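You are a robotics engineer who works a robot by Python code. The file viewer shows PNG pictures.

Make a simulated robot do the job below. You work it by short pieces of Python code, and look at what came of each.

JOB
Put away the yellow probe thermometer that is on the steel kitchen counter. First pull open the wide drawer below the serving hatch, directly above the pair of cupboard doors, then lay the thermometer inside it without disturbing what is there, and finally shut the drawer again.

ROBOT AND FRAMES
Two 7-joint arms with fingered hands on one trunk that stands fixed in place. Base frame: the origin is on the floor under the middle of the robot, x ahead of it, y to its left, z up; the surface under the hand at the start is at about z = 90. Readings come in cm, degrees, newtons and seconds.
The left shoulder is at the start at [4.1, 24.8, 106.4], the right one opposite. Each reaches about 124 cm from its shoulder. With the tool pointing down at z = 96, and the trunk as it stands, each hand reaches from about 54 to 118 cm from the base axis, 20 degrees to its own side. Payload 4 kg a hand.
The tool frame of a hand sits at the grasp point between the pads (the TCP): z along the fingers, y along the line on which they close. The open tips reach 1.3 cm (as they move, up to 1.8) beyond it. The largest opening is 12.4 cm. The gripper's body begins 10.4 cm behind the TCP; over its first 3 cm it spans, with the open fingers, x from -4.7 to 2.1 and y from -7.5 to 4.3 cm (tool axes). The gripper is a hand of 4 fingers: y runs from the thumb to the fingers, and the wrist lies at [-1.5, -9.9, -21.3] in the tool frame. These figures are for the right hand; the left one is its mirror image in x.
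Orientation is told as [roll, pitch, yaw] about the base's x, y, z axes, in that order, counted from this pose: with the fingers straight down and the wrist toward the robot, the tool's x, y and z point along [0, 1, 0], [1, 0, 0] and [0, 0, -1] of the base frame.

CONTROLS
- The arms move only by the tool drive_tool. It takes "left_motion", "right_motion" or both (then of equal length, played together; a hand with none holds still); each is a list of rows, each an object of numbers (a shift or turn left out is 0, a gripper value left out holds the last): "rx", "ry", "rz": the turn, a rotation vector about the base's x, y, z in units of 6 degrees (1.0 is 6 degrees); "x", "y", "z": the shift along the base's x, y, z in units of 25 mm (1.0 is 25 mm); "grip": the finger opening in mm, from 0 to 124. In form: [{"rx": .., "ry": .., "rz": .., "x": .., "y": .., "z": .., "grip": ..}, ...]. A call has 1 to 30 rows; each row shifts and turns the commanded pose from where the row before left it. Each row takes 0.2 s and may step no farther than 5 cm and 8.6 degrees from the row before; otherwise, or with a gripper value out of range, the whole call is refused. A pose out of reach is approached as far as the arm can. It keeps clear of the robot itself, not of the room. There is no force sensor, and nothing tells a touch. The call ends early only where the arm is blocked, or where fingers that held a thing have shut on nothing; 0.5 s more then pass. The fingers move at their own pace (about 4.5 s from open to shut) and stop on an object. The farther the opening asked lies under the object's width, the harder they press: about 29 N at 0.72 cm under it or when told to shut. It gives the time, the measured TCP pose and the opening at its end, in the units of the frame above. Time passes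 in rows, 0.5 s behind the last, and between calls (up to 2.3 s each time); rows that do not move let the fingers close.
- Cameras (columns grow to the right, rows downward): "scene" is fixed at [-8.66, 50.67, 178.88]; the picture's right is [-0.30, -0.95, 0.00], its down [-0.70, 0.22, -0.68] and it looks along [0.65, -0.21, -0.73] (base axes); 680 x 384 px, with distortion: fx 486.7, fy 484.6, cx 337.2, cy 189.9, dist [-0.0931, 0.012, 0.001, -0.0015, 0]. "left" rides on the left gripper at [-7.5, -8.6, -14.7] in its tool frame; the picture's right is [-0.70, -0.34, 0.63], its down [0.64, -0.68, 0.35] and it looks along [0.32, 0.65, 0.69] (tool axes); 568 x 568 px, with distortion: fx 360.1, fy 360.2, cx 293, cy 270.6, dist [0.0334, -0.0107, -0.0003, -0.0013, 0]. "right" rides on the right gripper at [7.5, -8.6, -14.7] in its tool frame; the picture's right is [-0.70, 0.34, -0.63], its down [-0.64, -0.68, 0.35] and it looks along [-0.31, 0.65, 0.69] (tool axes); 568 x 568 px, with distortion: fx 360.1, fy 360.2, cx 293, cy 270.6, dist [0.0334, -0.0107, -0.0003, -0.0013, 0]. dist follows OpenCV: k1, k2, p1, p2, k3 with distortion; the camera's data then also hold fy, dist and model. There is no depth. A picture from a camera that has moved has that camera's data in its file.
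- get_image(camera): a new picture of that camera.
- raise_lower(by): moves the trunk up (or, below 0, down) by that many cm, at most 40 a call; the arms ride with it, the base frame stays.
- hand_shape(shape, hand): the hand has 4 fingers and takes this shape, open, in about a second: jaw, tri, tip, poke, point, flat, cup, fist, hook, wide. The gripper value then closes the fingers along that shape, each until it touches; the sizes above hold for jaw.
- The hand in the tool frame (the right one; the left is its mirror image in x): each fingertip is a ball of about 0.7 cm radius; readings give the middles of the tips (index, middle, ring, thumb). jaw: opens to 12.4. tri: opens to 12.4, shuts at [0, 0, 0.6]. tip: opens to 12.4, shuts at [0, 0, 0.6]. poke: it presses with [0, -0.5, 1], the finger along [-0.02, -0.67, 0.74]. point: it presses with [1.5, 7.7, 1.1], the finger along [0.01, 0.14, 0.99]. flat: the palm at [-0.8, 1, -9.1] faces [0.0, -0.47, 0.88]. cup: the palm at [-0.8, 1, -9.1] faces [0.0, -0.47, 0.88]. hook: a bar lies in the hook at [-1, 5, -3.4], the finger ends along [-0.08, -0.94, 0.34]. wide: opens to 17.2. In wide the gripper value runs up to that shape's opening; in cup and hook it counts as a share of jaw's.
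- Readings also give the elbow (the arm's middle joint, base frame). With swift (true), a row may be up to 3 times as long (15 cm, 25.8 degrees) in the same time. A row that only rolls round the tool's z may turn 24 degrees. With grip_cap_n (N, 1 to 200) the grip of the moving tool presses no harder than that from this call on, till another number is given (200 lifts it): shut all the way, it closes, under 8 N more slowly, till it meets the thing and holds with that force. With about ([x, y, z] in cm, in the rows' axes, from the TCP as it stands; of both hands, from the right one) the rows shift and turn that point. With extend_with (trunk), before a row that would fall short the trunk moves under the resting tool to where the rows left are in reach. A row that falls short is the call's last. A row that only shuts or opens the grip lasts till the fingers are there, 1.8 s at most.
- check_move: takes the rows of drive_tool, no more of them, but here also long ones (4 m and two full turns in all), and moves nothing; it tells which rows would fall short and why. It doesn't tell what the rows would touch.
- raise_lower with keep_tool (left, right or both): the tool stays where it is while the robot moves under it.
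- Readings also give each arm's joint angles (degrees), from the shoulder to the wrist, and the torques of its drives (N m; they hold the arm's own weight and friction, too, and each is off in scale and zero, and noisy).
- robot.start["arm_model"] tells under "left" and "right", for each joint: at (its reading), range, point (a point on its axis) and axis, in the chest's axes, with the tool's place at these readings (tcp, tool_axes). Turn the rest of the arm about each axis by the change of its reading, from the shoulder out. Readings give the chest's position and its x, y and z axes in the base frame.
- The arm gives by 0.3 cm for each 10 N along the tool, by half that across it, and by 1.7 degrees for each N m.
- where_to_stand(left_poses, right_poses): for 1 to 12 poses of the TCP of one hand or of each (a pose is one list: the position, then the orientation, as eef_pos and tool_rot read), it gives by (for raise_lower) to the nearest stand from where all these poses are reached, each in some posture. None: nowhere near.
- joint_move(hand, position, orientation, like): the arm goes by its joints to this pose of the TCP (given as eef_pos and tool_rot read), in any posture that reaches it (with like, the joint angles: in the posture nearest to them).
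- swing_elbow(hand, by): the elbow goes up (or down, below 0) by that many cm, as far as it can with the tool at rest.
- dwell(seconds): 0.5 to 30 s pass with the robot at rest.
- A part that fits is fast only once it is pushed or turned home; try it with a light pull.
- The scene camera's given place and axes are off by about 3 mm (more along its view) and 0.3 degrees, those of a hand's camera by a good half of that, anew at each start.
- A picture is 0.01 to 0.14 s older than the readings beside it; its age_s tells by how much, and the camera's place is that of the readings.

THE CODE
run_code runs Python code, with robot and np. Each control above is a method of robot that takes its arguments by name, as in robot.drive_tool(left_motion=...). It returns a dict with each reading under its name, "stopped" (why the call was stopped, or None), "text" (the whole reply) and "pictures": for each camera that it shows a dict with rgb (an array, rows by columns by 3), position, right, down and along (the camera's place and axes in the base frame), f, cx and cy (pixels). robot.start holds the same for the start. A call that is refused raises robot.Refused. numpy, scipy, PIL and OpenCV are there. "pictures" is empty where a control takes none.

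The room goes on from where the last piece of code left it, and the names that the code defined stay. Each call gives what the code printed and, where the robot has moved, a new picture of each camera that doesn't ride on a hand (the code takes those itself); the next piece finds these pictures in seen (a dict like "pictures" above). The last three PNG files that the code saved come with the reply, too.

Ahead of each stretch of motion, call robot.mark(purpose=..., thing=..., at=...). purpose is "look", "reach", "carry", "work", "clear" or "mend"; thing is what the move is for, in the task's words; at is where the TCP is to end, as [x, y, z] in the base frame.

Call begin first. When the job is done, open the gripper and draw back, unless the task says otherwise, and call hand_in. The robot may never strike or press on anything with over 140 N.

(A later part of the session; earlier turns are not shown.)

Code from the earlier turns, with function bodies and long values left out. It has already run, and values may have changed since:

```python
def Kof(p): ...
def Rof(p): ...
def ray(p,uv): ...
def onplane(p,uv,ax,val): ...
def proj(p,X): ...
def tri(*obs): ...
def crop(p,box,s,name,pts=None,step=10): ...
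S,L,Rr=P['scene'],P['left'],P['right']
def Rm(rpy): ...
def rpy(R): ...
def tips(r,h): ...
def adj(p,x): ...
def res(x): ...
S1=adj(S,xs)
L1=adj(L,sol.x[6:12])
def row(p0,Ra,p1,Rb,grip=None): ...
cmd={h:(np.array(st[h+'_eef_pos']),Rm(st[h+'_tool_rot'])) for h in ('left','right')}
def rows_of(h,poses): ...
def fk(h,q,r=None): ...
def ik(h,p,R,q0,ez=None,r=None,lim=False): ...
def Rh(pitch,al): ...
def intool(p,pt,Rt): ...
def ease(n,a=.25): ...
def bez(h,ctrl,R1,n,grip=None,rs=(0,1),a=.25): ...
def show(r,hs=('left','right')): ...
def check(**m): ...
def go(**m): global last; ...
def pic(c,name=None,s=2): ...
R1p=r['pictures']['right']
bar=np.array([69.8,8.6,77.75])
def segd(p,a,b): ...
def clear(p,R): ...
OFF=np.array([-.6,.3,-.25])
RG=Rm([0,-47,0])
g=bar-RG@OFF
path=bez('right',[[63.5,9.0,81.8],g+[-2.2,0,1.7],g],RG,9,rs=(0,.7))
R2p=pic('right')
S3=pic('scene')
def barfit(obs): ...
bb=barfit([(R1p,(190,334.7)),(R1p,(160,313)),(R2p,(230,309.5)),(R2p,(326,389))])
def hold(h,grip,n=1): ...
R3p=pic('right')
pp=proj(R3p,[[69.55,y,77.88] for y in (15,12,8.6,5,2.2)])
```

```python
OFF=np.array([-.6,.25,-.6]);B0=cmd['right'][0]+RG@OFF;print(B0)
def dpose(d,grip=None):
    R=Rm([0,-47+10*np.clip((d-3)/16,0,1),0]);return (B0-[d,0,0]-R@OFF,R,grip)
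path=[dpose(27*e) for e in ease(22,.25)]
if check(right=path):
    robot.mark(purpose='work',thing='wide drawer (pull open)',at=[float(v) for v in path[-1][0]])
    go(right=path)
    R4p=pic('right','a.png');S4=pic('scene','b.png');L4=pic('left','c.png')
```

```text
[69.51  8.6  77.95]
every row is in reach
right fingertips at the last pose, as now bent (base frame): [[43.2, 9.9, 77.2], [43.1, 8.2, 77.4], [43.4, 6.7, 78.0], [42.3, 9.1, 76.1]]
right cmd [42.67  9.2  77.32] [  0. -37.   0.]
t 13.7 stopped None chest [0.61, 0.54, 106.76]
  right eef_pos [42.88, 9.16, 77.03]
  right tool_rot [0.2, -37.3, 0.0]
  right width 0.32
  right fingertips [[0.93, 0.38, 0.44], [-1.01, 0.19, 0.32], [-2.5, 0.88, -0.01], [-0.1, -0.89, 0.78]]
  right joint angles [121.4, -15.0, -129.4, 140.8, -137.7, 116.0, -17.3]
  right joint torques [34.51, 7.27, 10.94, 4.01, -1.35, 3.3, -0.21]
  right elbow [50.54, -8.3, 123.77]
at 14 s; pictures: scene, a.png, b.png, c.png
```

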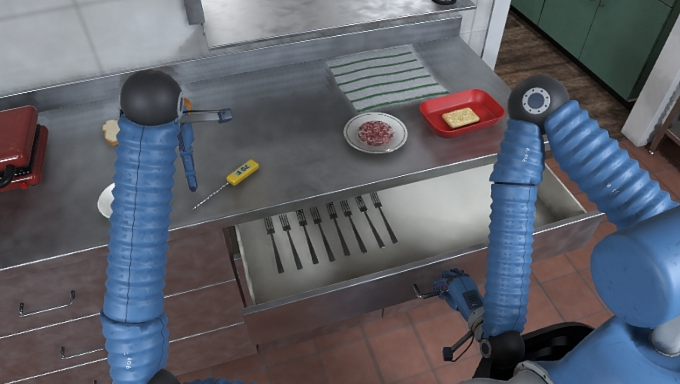

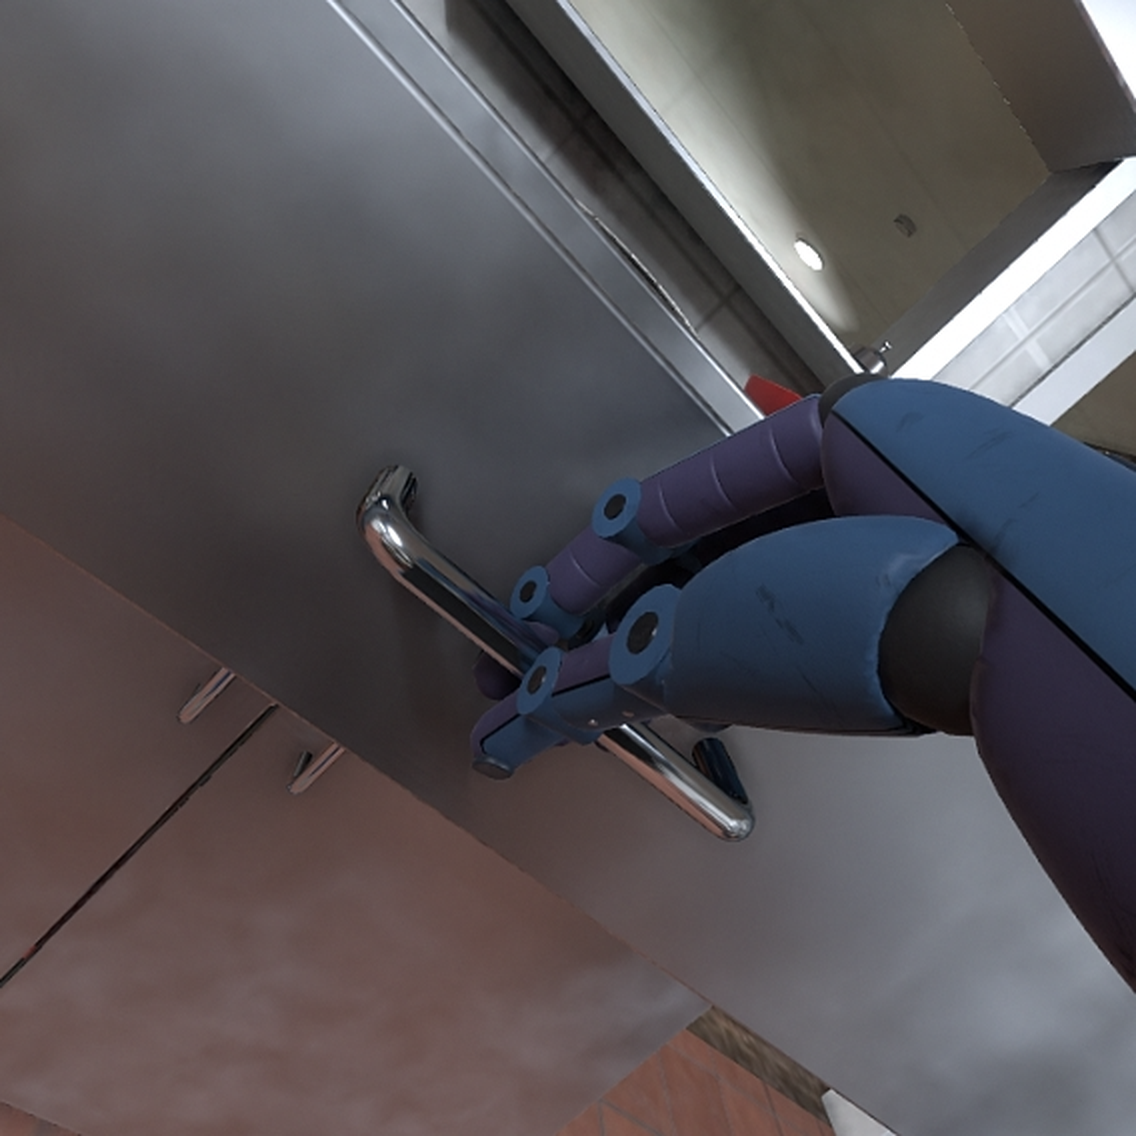

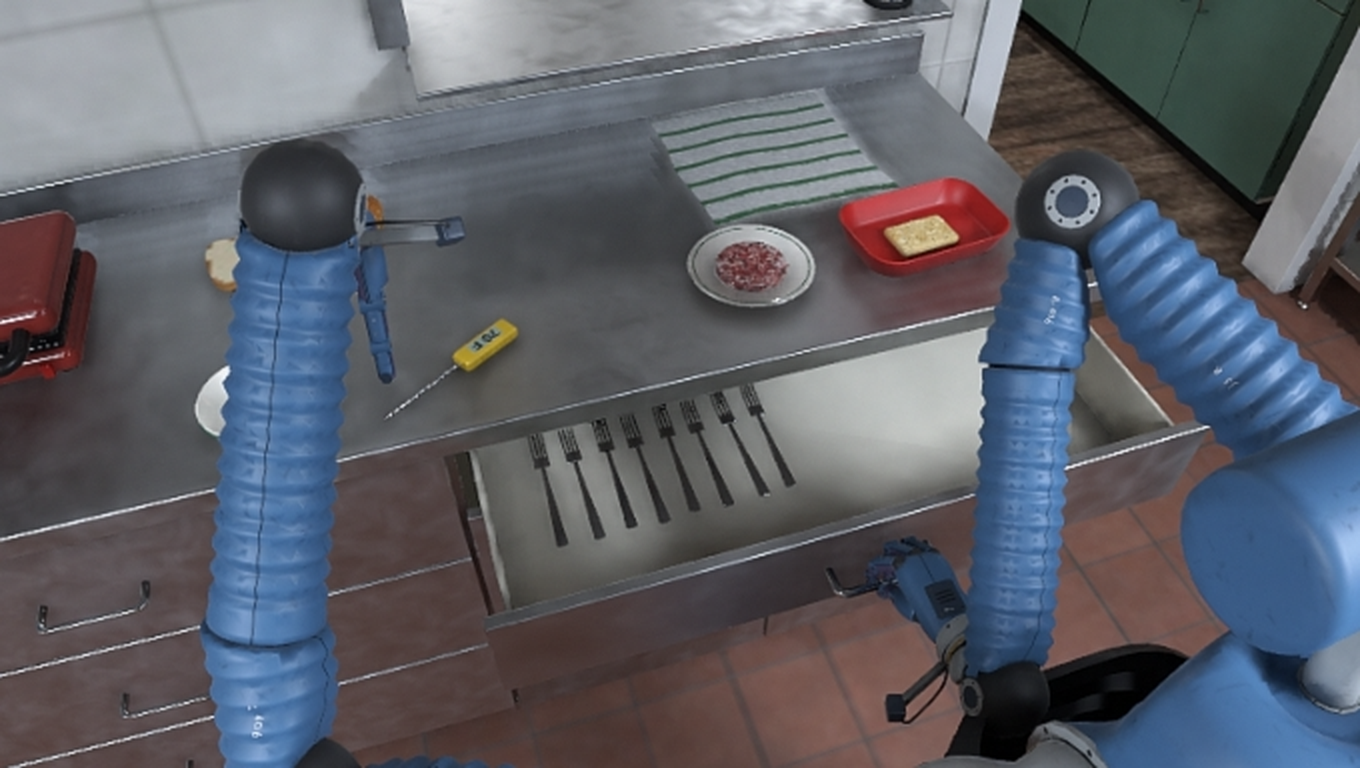

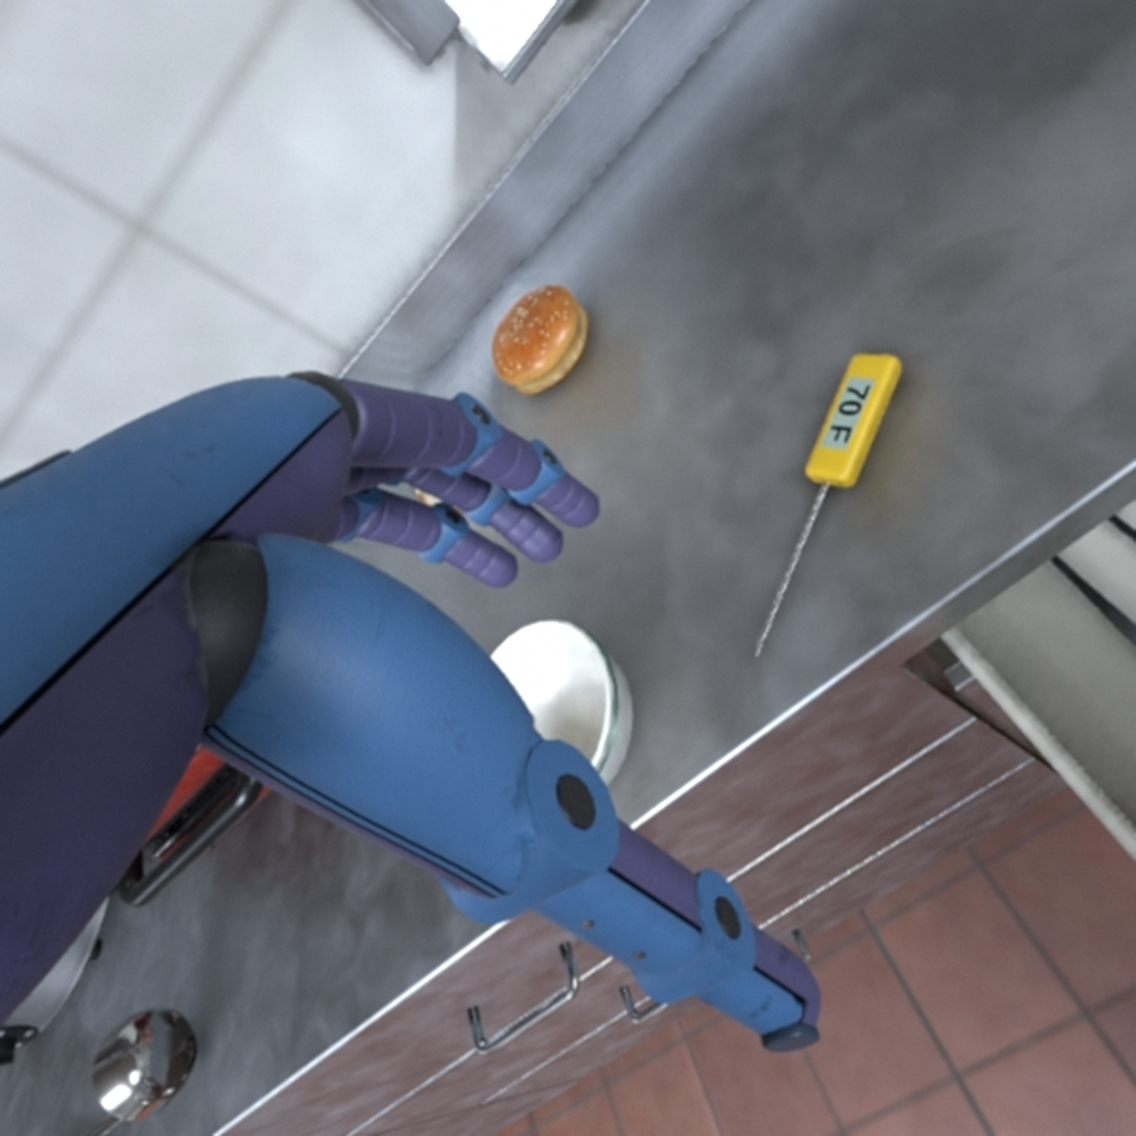

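```python
crop(S4,(215,170,425,330),6,'a.png')
for z in (70.5,71.5,72.5):
    print(z,[onplane(S4,uv,2,z)[:2] for uv in [(281,272.5),(299.5,269),(315.5,263.5),(331.5,261),(347,255),(364,252),(382,247),(395,242.5),(267,217),(372,192)]])
print('front top',onplane(S4,(243,315),0,46.5),onplane(S4,(603,213.5),0,46.5))
z=onplane(S4,(243,315),0,46.5)[2]
print(onplane(S4,(243,309),2,z),onplane(S4,(400,265.5),2,z))
print('therm top corners L',[onplane(L1,uv,2,91.7)[:2] for uv in [(426,176.3),(448.5,177.5),(423,240),(401,237.5)]])
print('therm top corners S',[onplane(S1,uv,2,91.7)[:2] for uv in [(250.5,158),(259,164),(233.3,182.5),(225,177)]])
print('tip',onplane(L1,(378.3,327.5),2,90.6))
crop(S4,(440,140,620,270),6,'b.png')
crop(S4,(110,60,250,200),8,'c.png',proj(S4,[L4['position']]))
```

```text
70.5 [array([64.66, 44.23]), array([64.26, 39.29]), array([64.68, 34.76]), array([64.15, 30.45]), array([64.76, 25.87]), array([64.29, 21.14]), array([64.37, 15.86]), array([64.71, 11.87]), array([84.67, 43.8 ]), array([84.69, 11.32])]
71.5 [array([63.99, 44.29]), array([63.59, 39.4 ]), array([64.  , 34.91]), array([63.48, 30.64]), array([64.08, 26.1 ]), array([63.62, 21.41]), array([63.7 , 16.18]), array([64.04, 12.23]), array([83.81, 43.86]), array([83.83, 11.68])]
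72.5 [array([63.32, 44.35]), array([62.92, 39.5 ]), array([63.33, 35.06]), array([62.81, 30.82]), array([63.41, 26.33]), array([62.95, 21.69]), array([63.03, 16.5 ]), array([63.36, 12.59]), array([82.95, 43.93]), array([82.98, 12.05])]
front top [46.5  55.37 85.34] [ 46.5  -37.63  85.37]
[47.94 55.11 85.34] [48.18 18.58 85.34]
therm top corners L [array([87.67, 45.3 ]), array([85.07, 43.69]), array([80.34, 50.94]), array([82.78, 52.72])]
therm top corners S [array([87.75, 45.16]), array([84.79, 43.46]), array([80.16, 50.92]), array([82.76, 52.64])]
tip [75.27 62.02 90.6 ]
at 14 s; pictures: a.png, b.png, c.png
```

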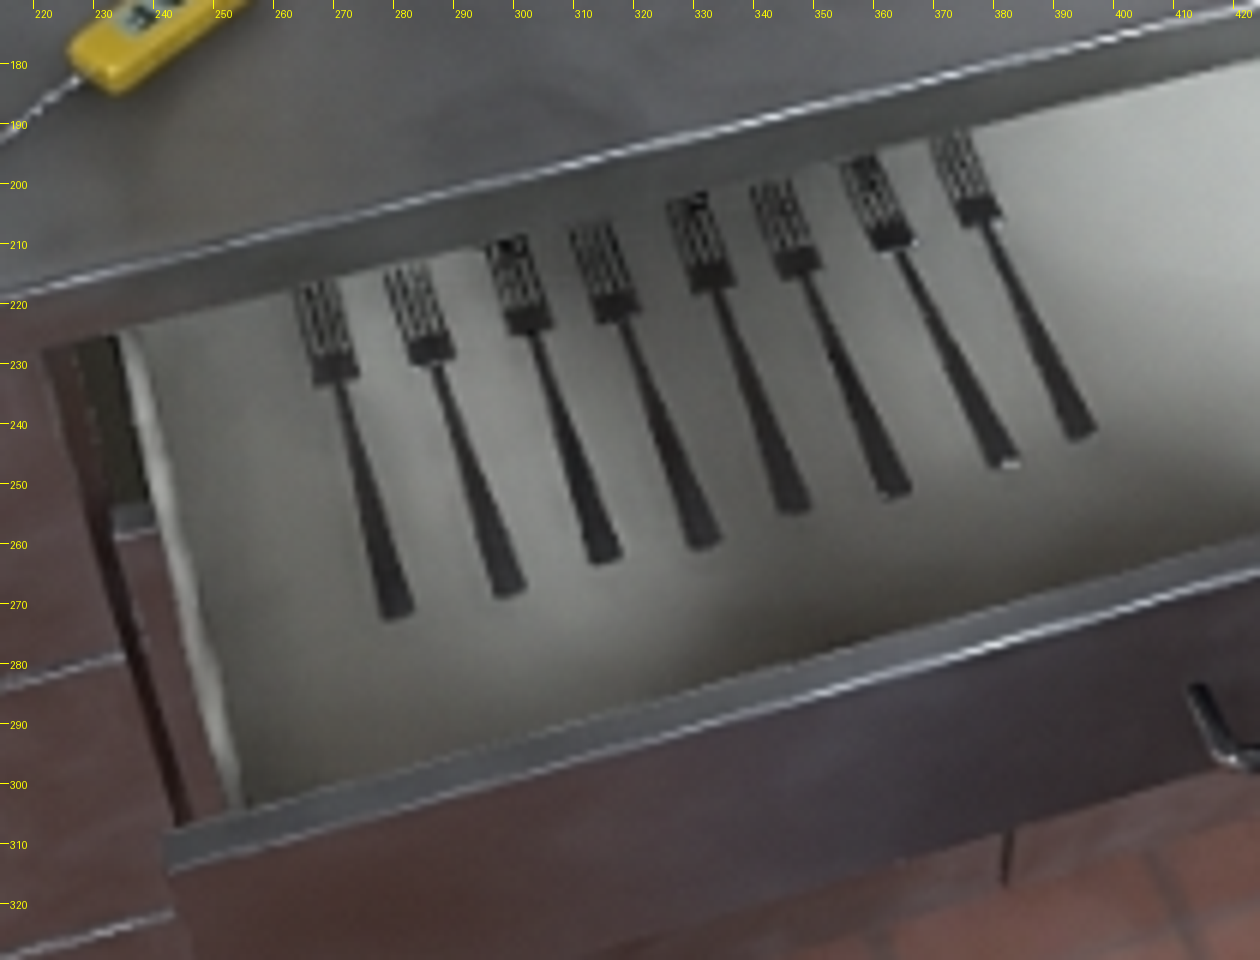

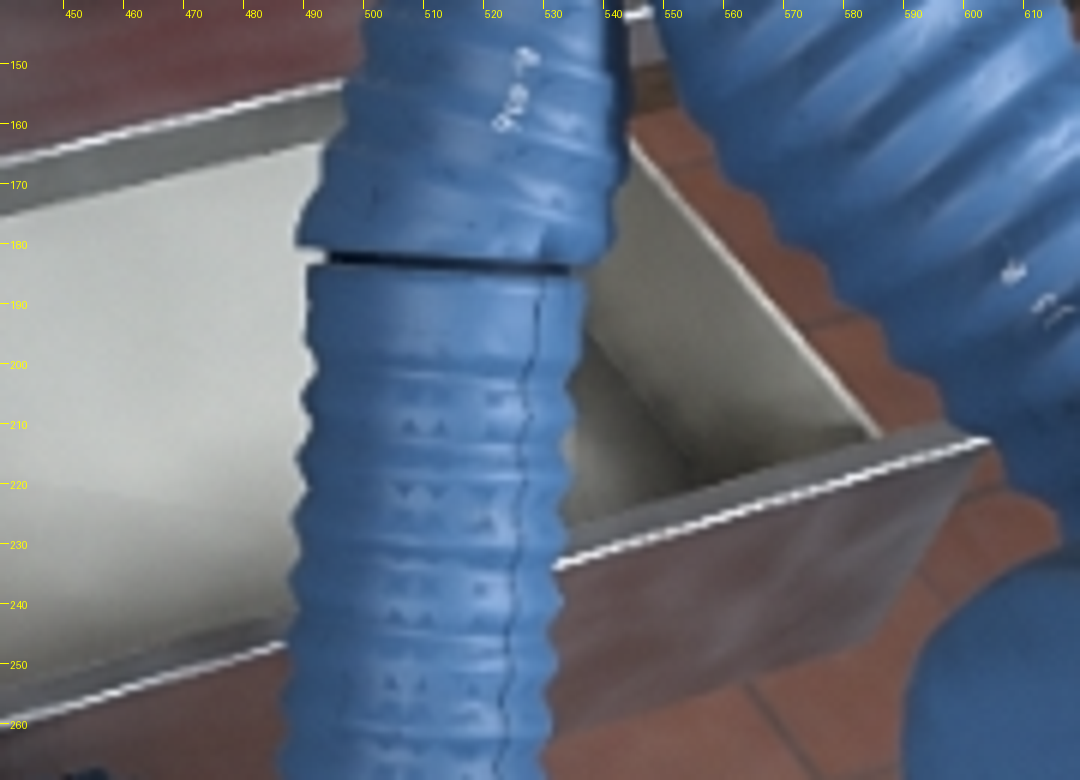

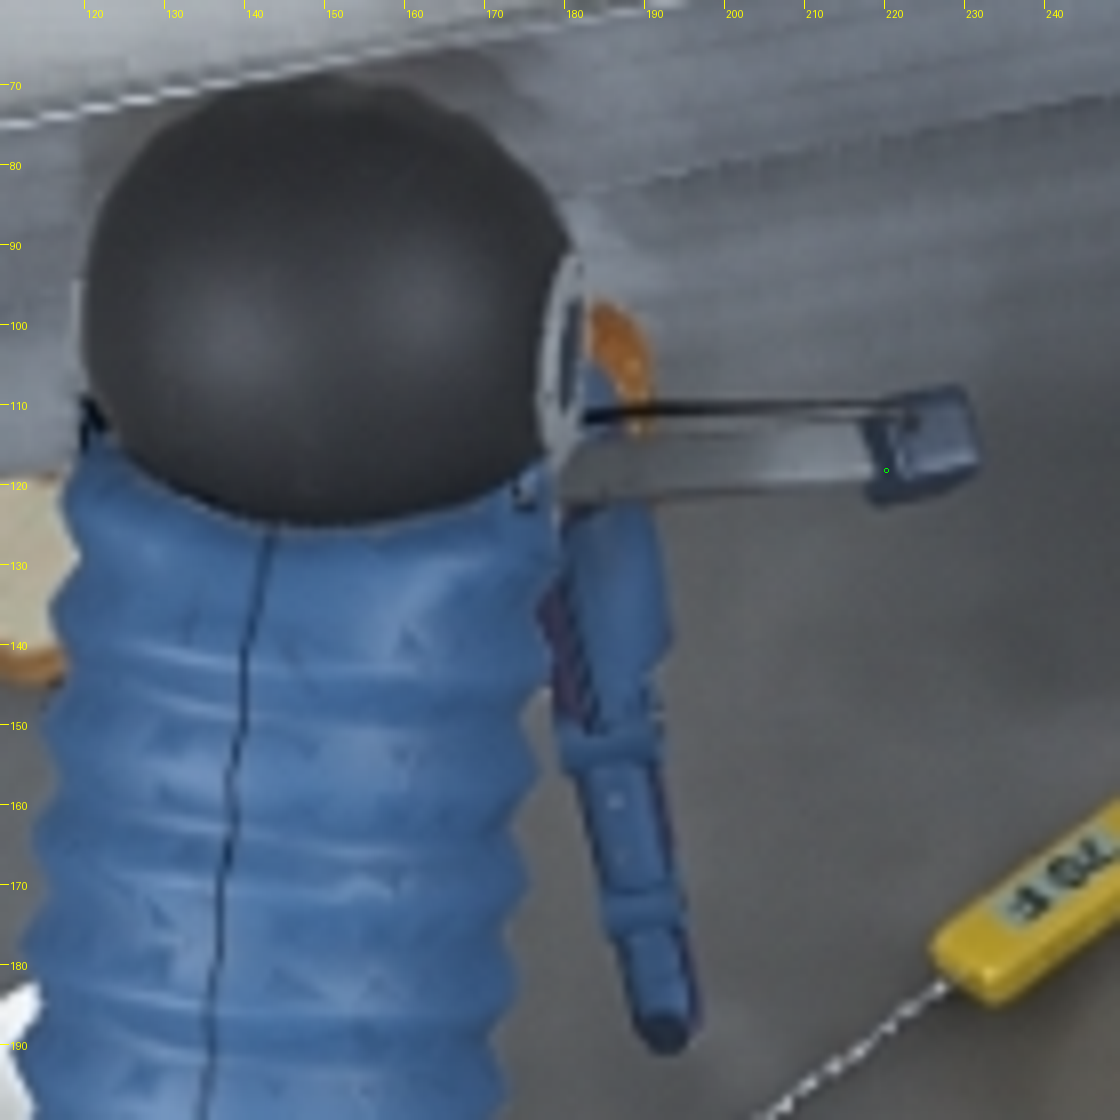

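```python
show(last,['left'])
pl=np.mean([last['left_eef_pos'],L4['position']-Rm(last['left_tool_rot'])@[-7.5,-8.6,-14.7]],axis=0);print(pl,cmd['left'][0])
cmd['left']=(pl,cmd['left'][1])
RT=Rm([0,0,32]);gt=np.array([83.5,48.8,91.5])
path=bez('left',[[76,52,115],gt+[0,0,16],gt+[0,0,6.5]],RT,13,grip=56,rs=(0,.9))
RP=Rm([0,0,2])
ok=check(left=path+[(gt,RT),(gt+[0,0,7],RT),(np.array([62,36,97]),RP),(np.array([60,30,85]),RP),(np.array([58.7,30,73]),RP)])
if ok:
    robot.mark(purpose='reach',thing='yellow probe thermometer',at=[float(v) for v in gt])
    go(left=path);show(last,['right'])
    L5=pic('left','a.png');S5=pic('scene')
```

```text
t 13.7 stopped None chest [0.61, 0.54, 106.76]
  left eef_pos [62.95, 58.02, 116.87]
  left tool_rot [-0.1, 0.0, 0.0]
  left width 12.36
  left fingertips [[-0.82, 6.92, 0.58], [0.87, 6.95, 0.45], [2.62, 6.96, 0.03], [0.01, -6.93, 0.05]]
  left joint angles [75.5, 65.9, -16.9, 104.1, 72.3, -108.8, 20.7]
  left joint torques [17.84, 13.15, 16.6, 1.52, -0.27, 0.98, 0.07]
  left elbow [26.04, 72.09, 100.82]
[ 62.94  58.05 116.84] [ 62.83  57.99 116.86]
every row is in reach
left fingertips at the last pose, as now bent (base frame): [[65.4, 29.2, 72.8], [65.4, 30.9, 72.8], [65.4, 32.6, 73.3], [51.6, 29.5, 73.2]]
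left cmd [83.5 48.8 98. ] [ 0.  0. 32.]
t 17.3 stopped None chest [0.88, 0.53, 106.62]
  left eef_pos [83.17, 48.53, 98.17]
  left tool_rot [0.1, 0.2, 32.1]
  left width 5.57
  left fingertips [[-0.81, 3.51, 0.54], [0.96, 3.53, 0.49], [2.55, 3.56, -0.03], [-0.04, -3.66, 0.62]]
  left joint angles [76.9, 51.6, -41.4, 94.7, 42.9, -101.7, 52.6]
  left joint torques [26.12, 9.4, 21.36, 5.34, -0.73, 0.75, 0.12]
  left elbow [37.11, 63.85, 96.14]
t 17.3 stopped None chest [0.88, 0.53, 106.62]
  right eef_pos [42.76, 9.16, 76.97]
  right tool_rot [0.0, -37.3, 0.4]
  right width 0.27
  right fingertips [[0.65, 0.44, 0.44], [-0.77, 0.24, 0.33], [-2.5, 0.88, -0.01], [-0.16, -1.05, 0.72]]
  right joint angles [121.6, -15.1, -129.2, 140.9, -137.7, 116.0, -17.4]
  right joint torques [35.72, 9.0, 9.39, 3.56, -0.56, 3.75, -0.46]
  right elbow [50.54, -8.63, 123.19]
at 17 s; pictures: scene, a.png
```

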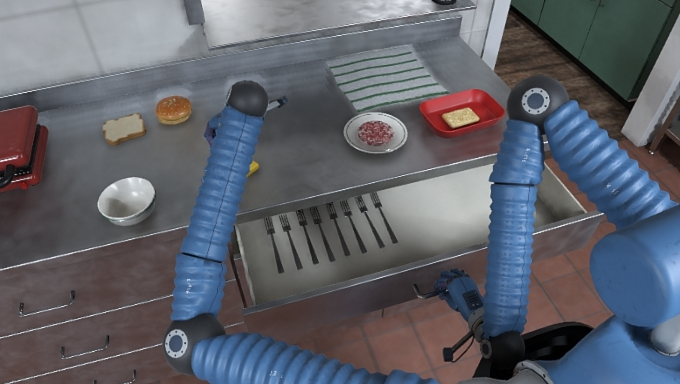

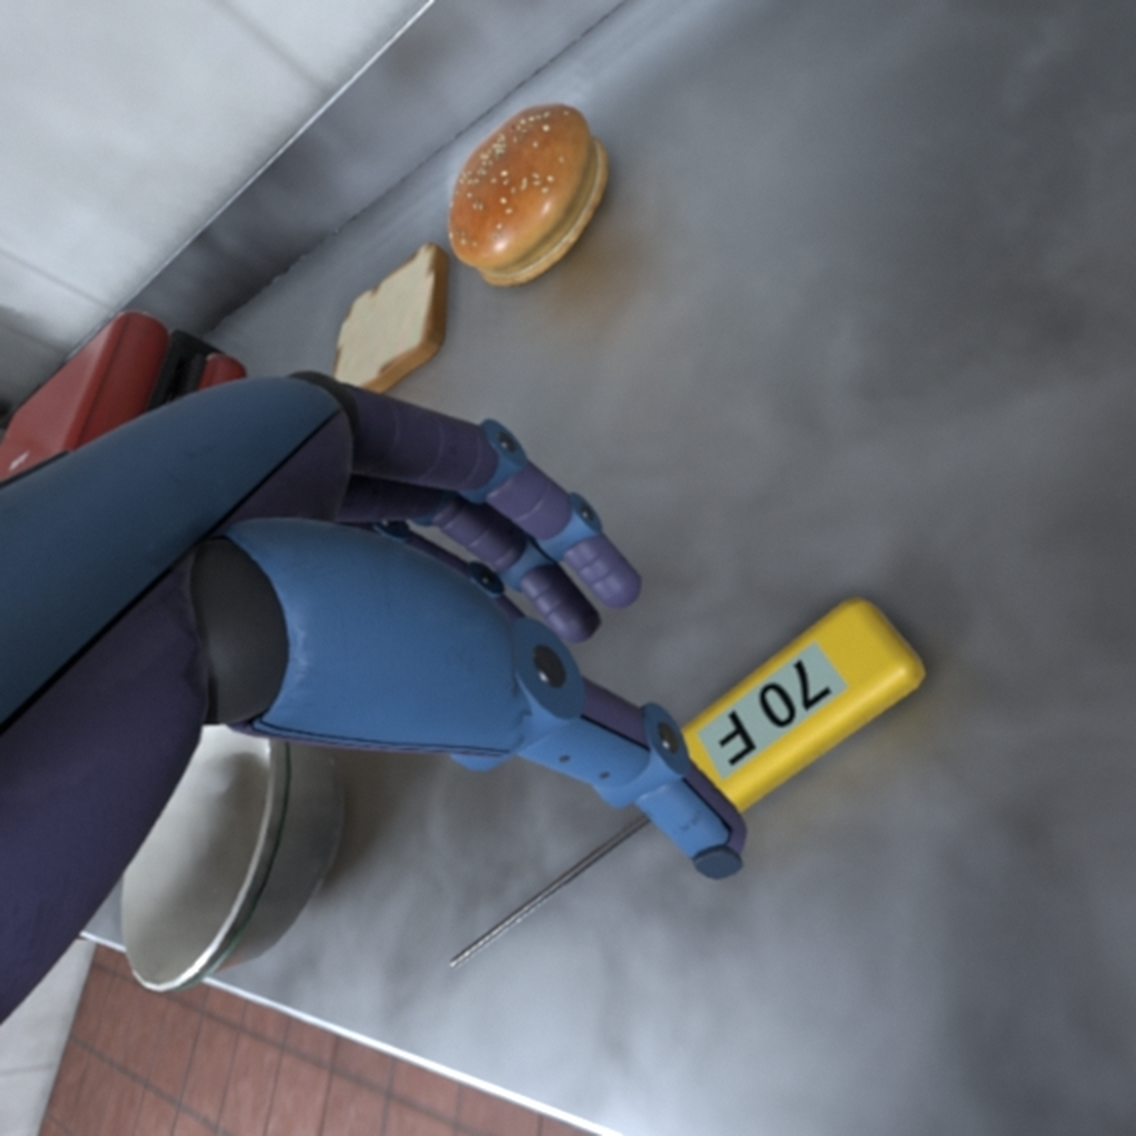

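```python
crop(L5,(330,285,475,420),8,'a.png')
crop(L4,(390,165,465,255),12,'b.png')
print(L5['position'],L5['position']-Rm(last['left_tool_rot'])@[-7.5,-8.6,-14.7])
print(tri((L,(378.3,327.5)),(L5,(225.5,482.5))),tri((L,(424.7,203.5)),(L5,(388,352))))
print([onplane(L5,uv,2,89.85) for uv in [(42,468),(150,508),(305,566)]])
```

```text
[ 79.84  37.68 112.98] [83.08 48.6  98.26]
(array([75.08, 61.88, 91.09]), [0.01, 0.01]) (array([84.28, 47.8 , 91.93]), [0.05, 0.05])
[array([ 71.13, 101.48,  89.85]), array([71.31, 73.22, 89.85]), array([71.5 , 54.76, 89.85])]
at 17 s; pictures: a.png, b.png
```

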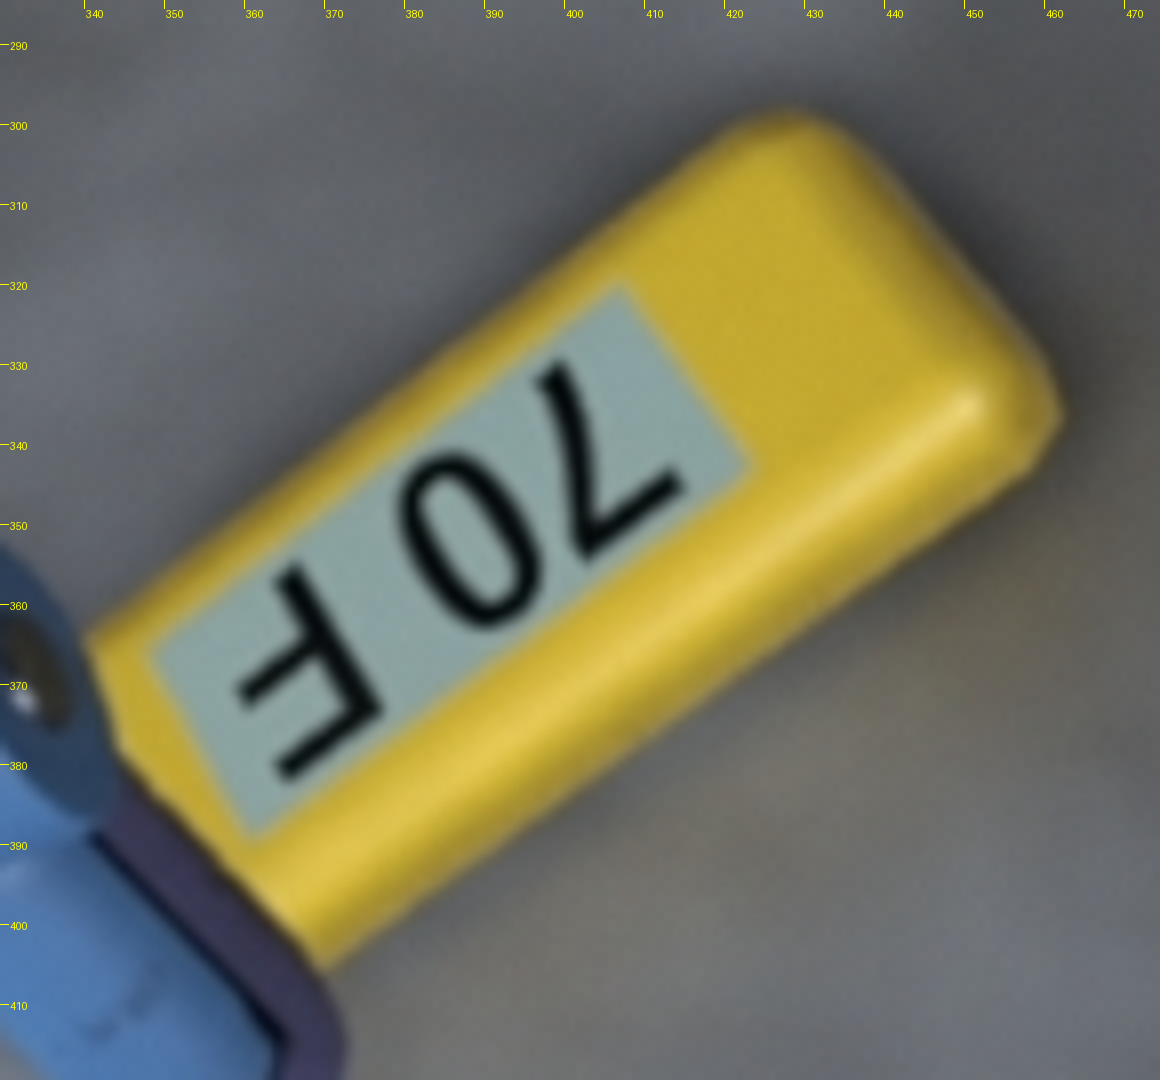

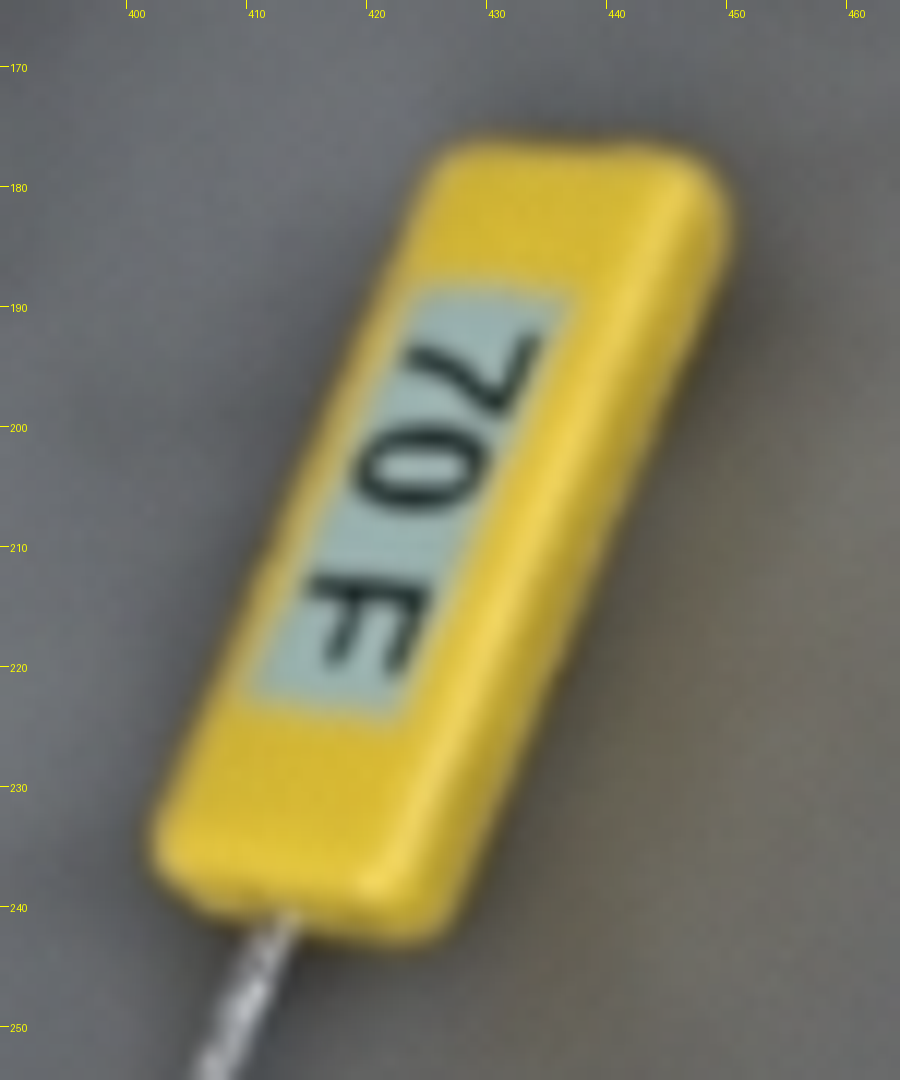

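```python
c5=[(406.8,319.3),(424,342.5),(361.2,389.8),(347.5,366)];c4=[(423.8,188),(437.5,188.7),(422.5,224.7),(409.3,222.7)]
for LL in (L,L4):
    C=[tri((L5,a),(LL,b)) for a,b in zip(c5,c4)];print(C)
    Cc=np.mean([c[0] for c in C],axis=0);print(Cc)
    tp=tri((LL,(378.1,327.3)),(L5,(225.5,482.5)))[0];print(tp,np.degrees(np.arctan2(-(tp-Cc)[0],(tp-Cc)[1])))
for zz in (91.7,): print('far',RT.T@(onplane(L5,(380,331.5),2,zz)-Cc))
for zz in (90,90.3,90.6): print('near',zz,RT.T@(onplane(L5,(415,374.5),2,zz)-Cc))
print('edge',barfit([(L4,(455,312)),(L4,(390,359)),(L5,(305,566)),(L5,(150,508))]))
```

```text
[(array([86.25, 46.53, 91.92]), [0.07, 0.07]), (array([84.72, 45.52, 91.93]), [0.05, 0.05]), (array([82.03, 49.73, 91.85]), [0.07, 0.07]), (array([83.51, 50.71, 91.95]), [0.08, 0.08])]
[84.13 48.12 91.91]
[75.09 61.88 91.12] 33.31476125779842
[(array([86.25, 46.53, 91.9 ]), [0.07, 0.07]), (array([84.72, 45.53, 91.91]), [0.04, 0.04]), (array([82.03, 49.73, 91.84]), [0.07, 0.07]), (array([83.5 , 50.71, 91.94]), [0.07, 0.07])]
[84.13 48.13 91.9 ]
[75.08 61.87 91.12] 33.34288425315321
far [-0.57  1.42  0.2 ]
near 90 [-0.53 -1.47  1.9 ]
near 90.3 [-0.61 -1.57  1.6 ]
near 90.6 [-0.69 -1.67  1.3 ]
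edge [71.44 89.94]
at 17 s; pictures: none, as the robot has not moved
```

```python
def go(cap=None,**m):
    global last
    kw={h+'_motion':rows_of(h,p) for h,p in m.items()}
    if cap: kw['grip_cap_n']=cap
    r=robot.drive_tool(**kw)
    for h,p in m.items(): cmd[h]=(p[-1][0],p[-1][1]);print(h,'cmd',cmd[h][0],rpy(cmd[h][1]))
    show(r,list(m));last=r
    if r['stopped']: print(r['text'])
    return r
cmd['left']=(np.array([83.13,48.57,98.2]),cmd['left'][1])
RT=Rm([0,0,33]);gt=np.array([83.7,48.68,91.62])
go(left=bez('left',[gt+[0,0,3],gt],RT,7,grip=48,rs=(0,.6),a=.35))
L6=pic('left');crop(L6,(180,180,500,480),3,'a.png',proj(L6,tips(last,'left')),step=20)
print(tips(last,'left'))
if not last['stopped'] and np.linalg.norm(np.array(last['left_eef_pos'])-gt)<.4:
    go(cap=14,left=hold('left',0))
    L7=pic('left');crop(L7,(180,180,500,480),3,'b.png',proj(L7,tips(last,'left')),step=20)
```

```text
left cmd [83.7  48.68 91.62] [ 0.  0. 33.]
t 19.9 stopped None chest [0.88, 0.5, 106.62]
  left eef_pos [84.0, 48.66, 91.54]
  left tool_rot [0.2, 0.2, 32.8]
  left width 4.77
  left fingertips [[-0.76, 3.11, 0.43], [0.96, 3.07, 0.54], [2.49, 3.23, 0.0], [0.03, -3.18, 0.7]]
  left joint angles [71.7, 51.8, -41.8, 94.9, 40.5, -97.7, 54.7]
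  left joint torques [26.58, 11.93, 22.18, 5.93, -0.74, 0.65, 0.09]
  left elbow [35.8, 64.23, 93.62]
[[87.02 49.71 91.1 ]
 [86.06 51.13 90.99]
 [85.37 52.5  91.54]
 [81.31 46.96 90.85]]
left cmd [83.7  48.68 91.62] [ 0.  0. 33.]
t 21.5 stopped None chest [0.87, 0.48, 106.62]
  left eef_pos [83.81, 48.59, 91.78]
  left tool_rot [0.1, 0.2, 32.9]
  left width 3.21
  left fingertips [[-0.77, 2.46, 0.53], [0.89, 2.38, 0.46], [2.65, 2.38, -0.06], [-0.02, -2.17, 0.81]]
  left joint angles [71.7, 51.8, -41.8, 94.9, 40.5, -97.7, 54.7]
  left joint torques [25.37, 11.26, 21.65, 6.37, -0.76, 0.7, 0.18]
  left elbow [35.8, 64.23, 93.62]
at 21 s; pictures: scene, a.png, b.png
```

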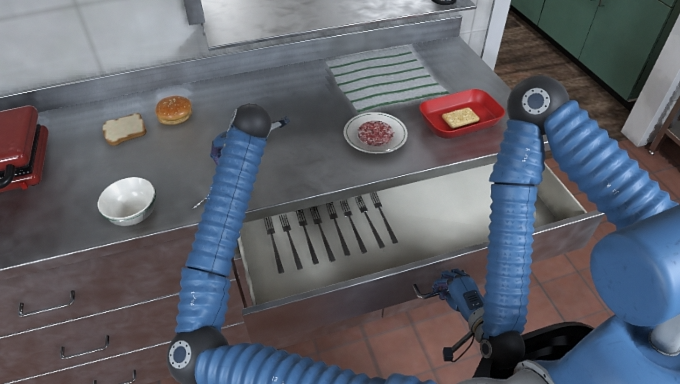

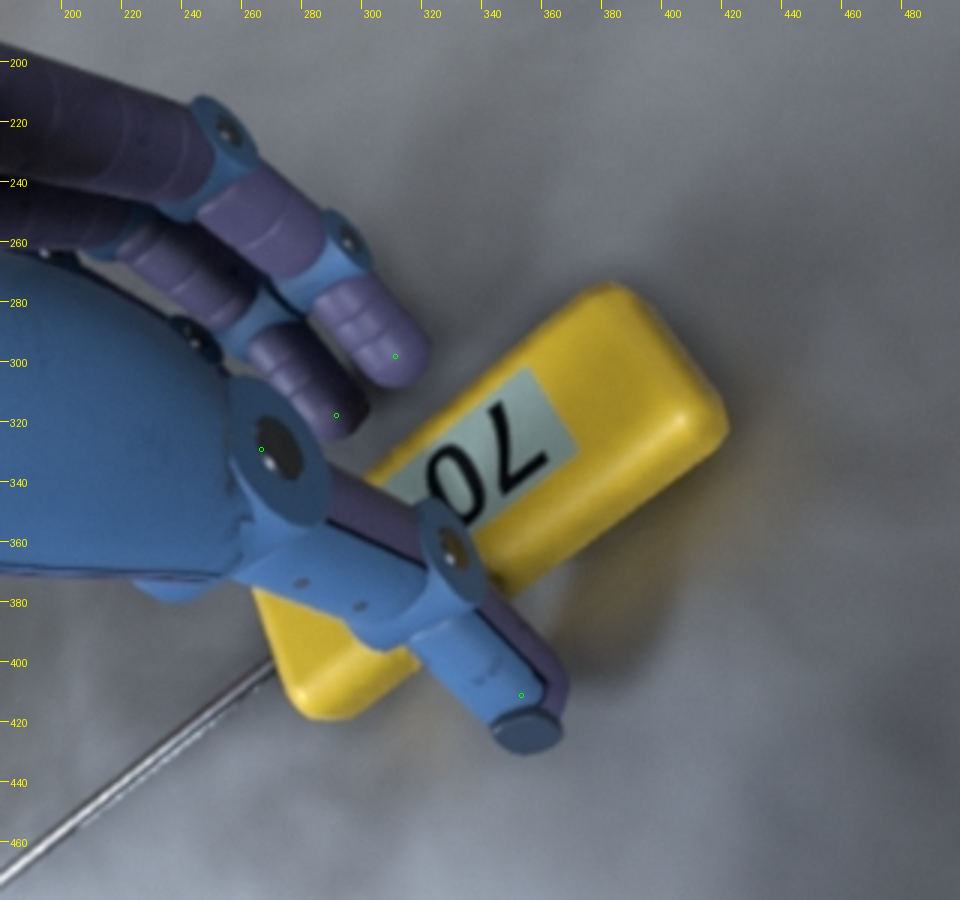

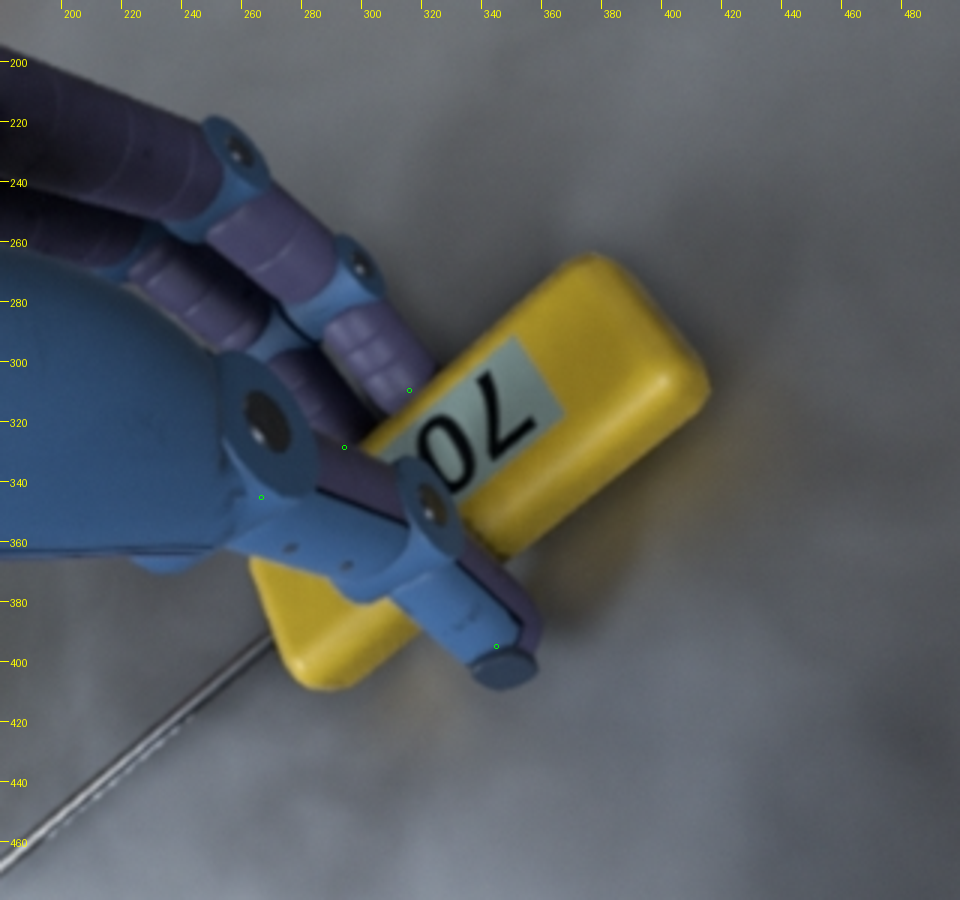

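```python
RP=Rm([0,0,1]);above=np.array([58.5,30,88.])
path=bez('left',[gt+[0,0,12],[72,40,102],above+[0,0,17],above],RP,20,rs=(.15,.8),a=.25)
for p in path: print(p[0],'tip',p[0]+p[1]@[16,0,.6])
if check(left=path+[(np.array([58.5,30,72]),RP)]):
    robot.mark(purpose='carry',thing='yellow probe thermometer',at=[58.5,30,73])
    go(left=path);show(last,['right'])
    L8=pic('left','a.png');S8=pic('scene','b.png')
```

```text
[83.7  48.68 91.92] tip [74.98 62.1  91.32]
[83.65 48.65 92.81] tip [74.94 62.06 92.21]
[83.45 48.49 94.27] tip [74.73 61.91 93.67]
[82.82 48.03 96.2 ] tip [74.1  61.44 95.6 ]
[81.44 47.   98.24] tip [72.92 60.55 97.64]
[79.42 45.51 99.81] tip [71.69 59.51 99.21]
[ 77.17  43.84 100.8 ] tip [ 70.25  58.27 100.2 ]
[ 74.83  42.1  101.37] tip [ 68.75  56.9  100.77]
[ 72.44  40.33 101.62] tip [ 67.22  55.46 101.02]
[ 70.06  38.56 101.57] tip [ 65.71  53.96 100.97]
[ 67.68  36.8  101.21] tip [ 64.22  52.43 100.61]
[ 65.37  35.09 100.48] tip [62.81 50.88 99.88]
[63.18 33.47 99.29] tip [61.53 49.38 98.69]
[61.26 32.05 97.52] tip [60.53 48.03 96.92]
[59.81 30.97 95.18] tip [59.53 46.97 94.58]
[58.98 30.36 92.71] tip [58.71 46.36 92.11]
[58.64 30.1  90.67] tip [58.36 46.1  90.07]
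[58.53 30.02 89.19] tip [58.25 46.02 88.59]
[58.5 30.  88.3] tip [58.22 46.   87.7 ]
[58.5 30.  88. ] tip [58.22 46.   87.4 ]
every row is in reach
left fingertips at the last pose, as now bent (base frame): [[61.1, 29.2, 71.5], [61.1, 30.9, 71.5], [61.1, 32.6, 72.1], [56.5, 30.0, 71.2]]
left cmd [58.5 30.  88. ] [0. 0. 1.]
t 25.8 stopped None chest [0.78, 0.56, 106.88]
  left eef_pos [58.7, 30.12, 88.07]
  left tool_rot [0.2, -0.1, 1.1]
  left width 3.21
  left fingertips [[-0.77, 2.46, 0.53], [0.89, 2.38, 0.46], [2.65, 2.38, -0.06], [-0.02, -2.17, 0.81]]
  left joint angles [60.9, 63.2, -41.6, 135.7, 54.2, -93.4, 58.7]
  left joint torques [17.85, 14.81, 20.36, 1.72, -1.02, 0.84, 0.17]
  left elbow [26.05, 70.32, 93.1]
t 25.8 stopped None chest [0.78, 0.56, 106.88]
  right eef_pos [42.75, 9.17, 77.02]
  right tool_rot [0.2, -37.2, 0.3]
  right width 0.12
  right fingertips [[0.74, 0.38, 0.54], [-0.92, 0.26, 0.45], [-2.56, 0.89, 0.05], [-0.05, -1.04, 0.65]]
  right joint angles [121.5, -15.1, -129.4, 140.8, -137.8, 115.9, -17.4]
  right joint torques [37.11, 9.23, 11.02, 2.14, -1.71, 4.22, 0.02]
  right elbow [50.5, -8.41, 123.5]
at 26 s; pictures: scene, a.png, b.png
```

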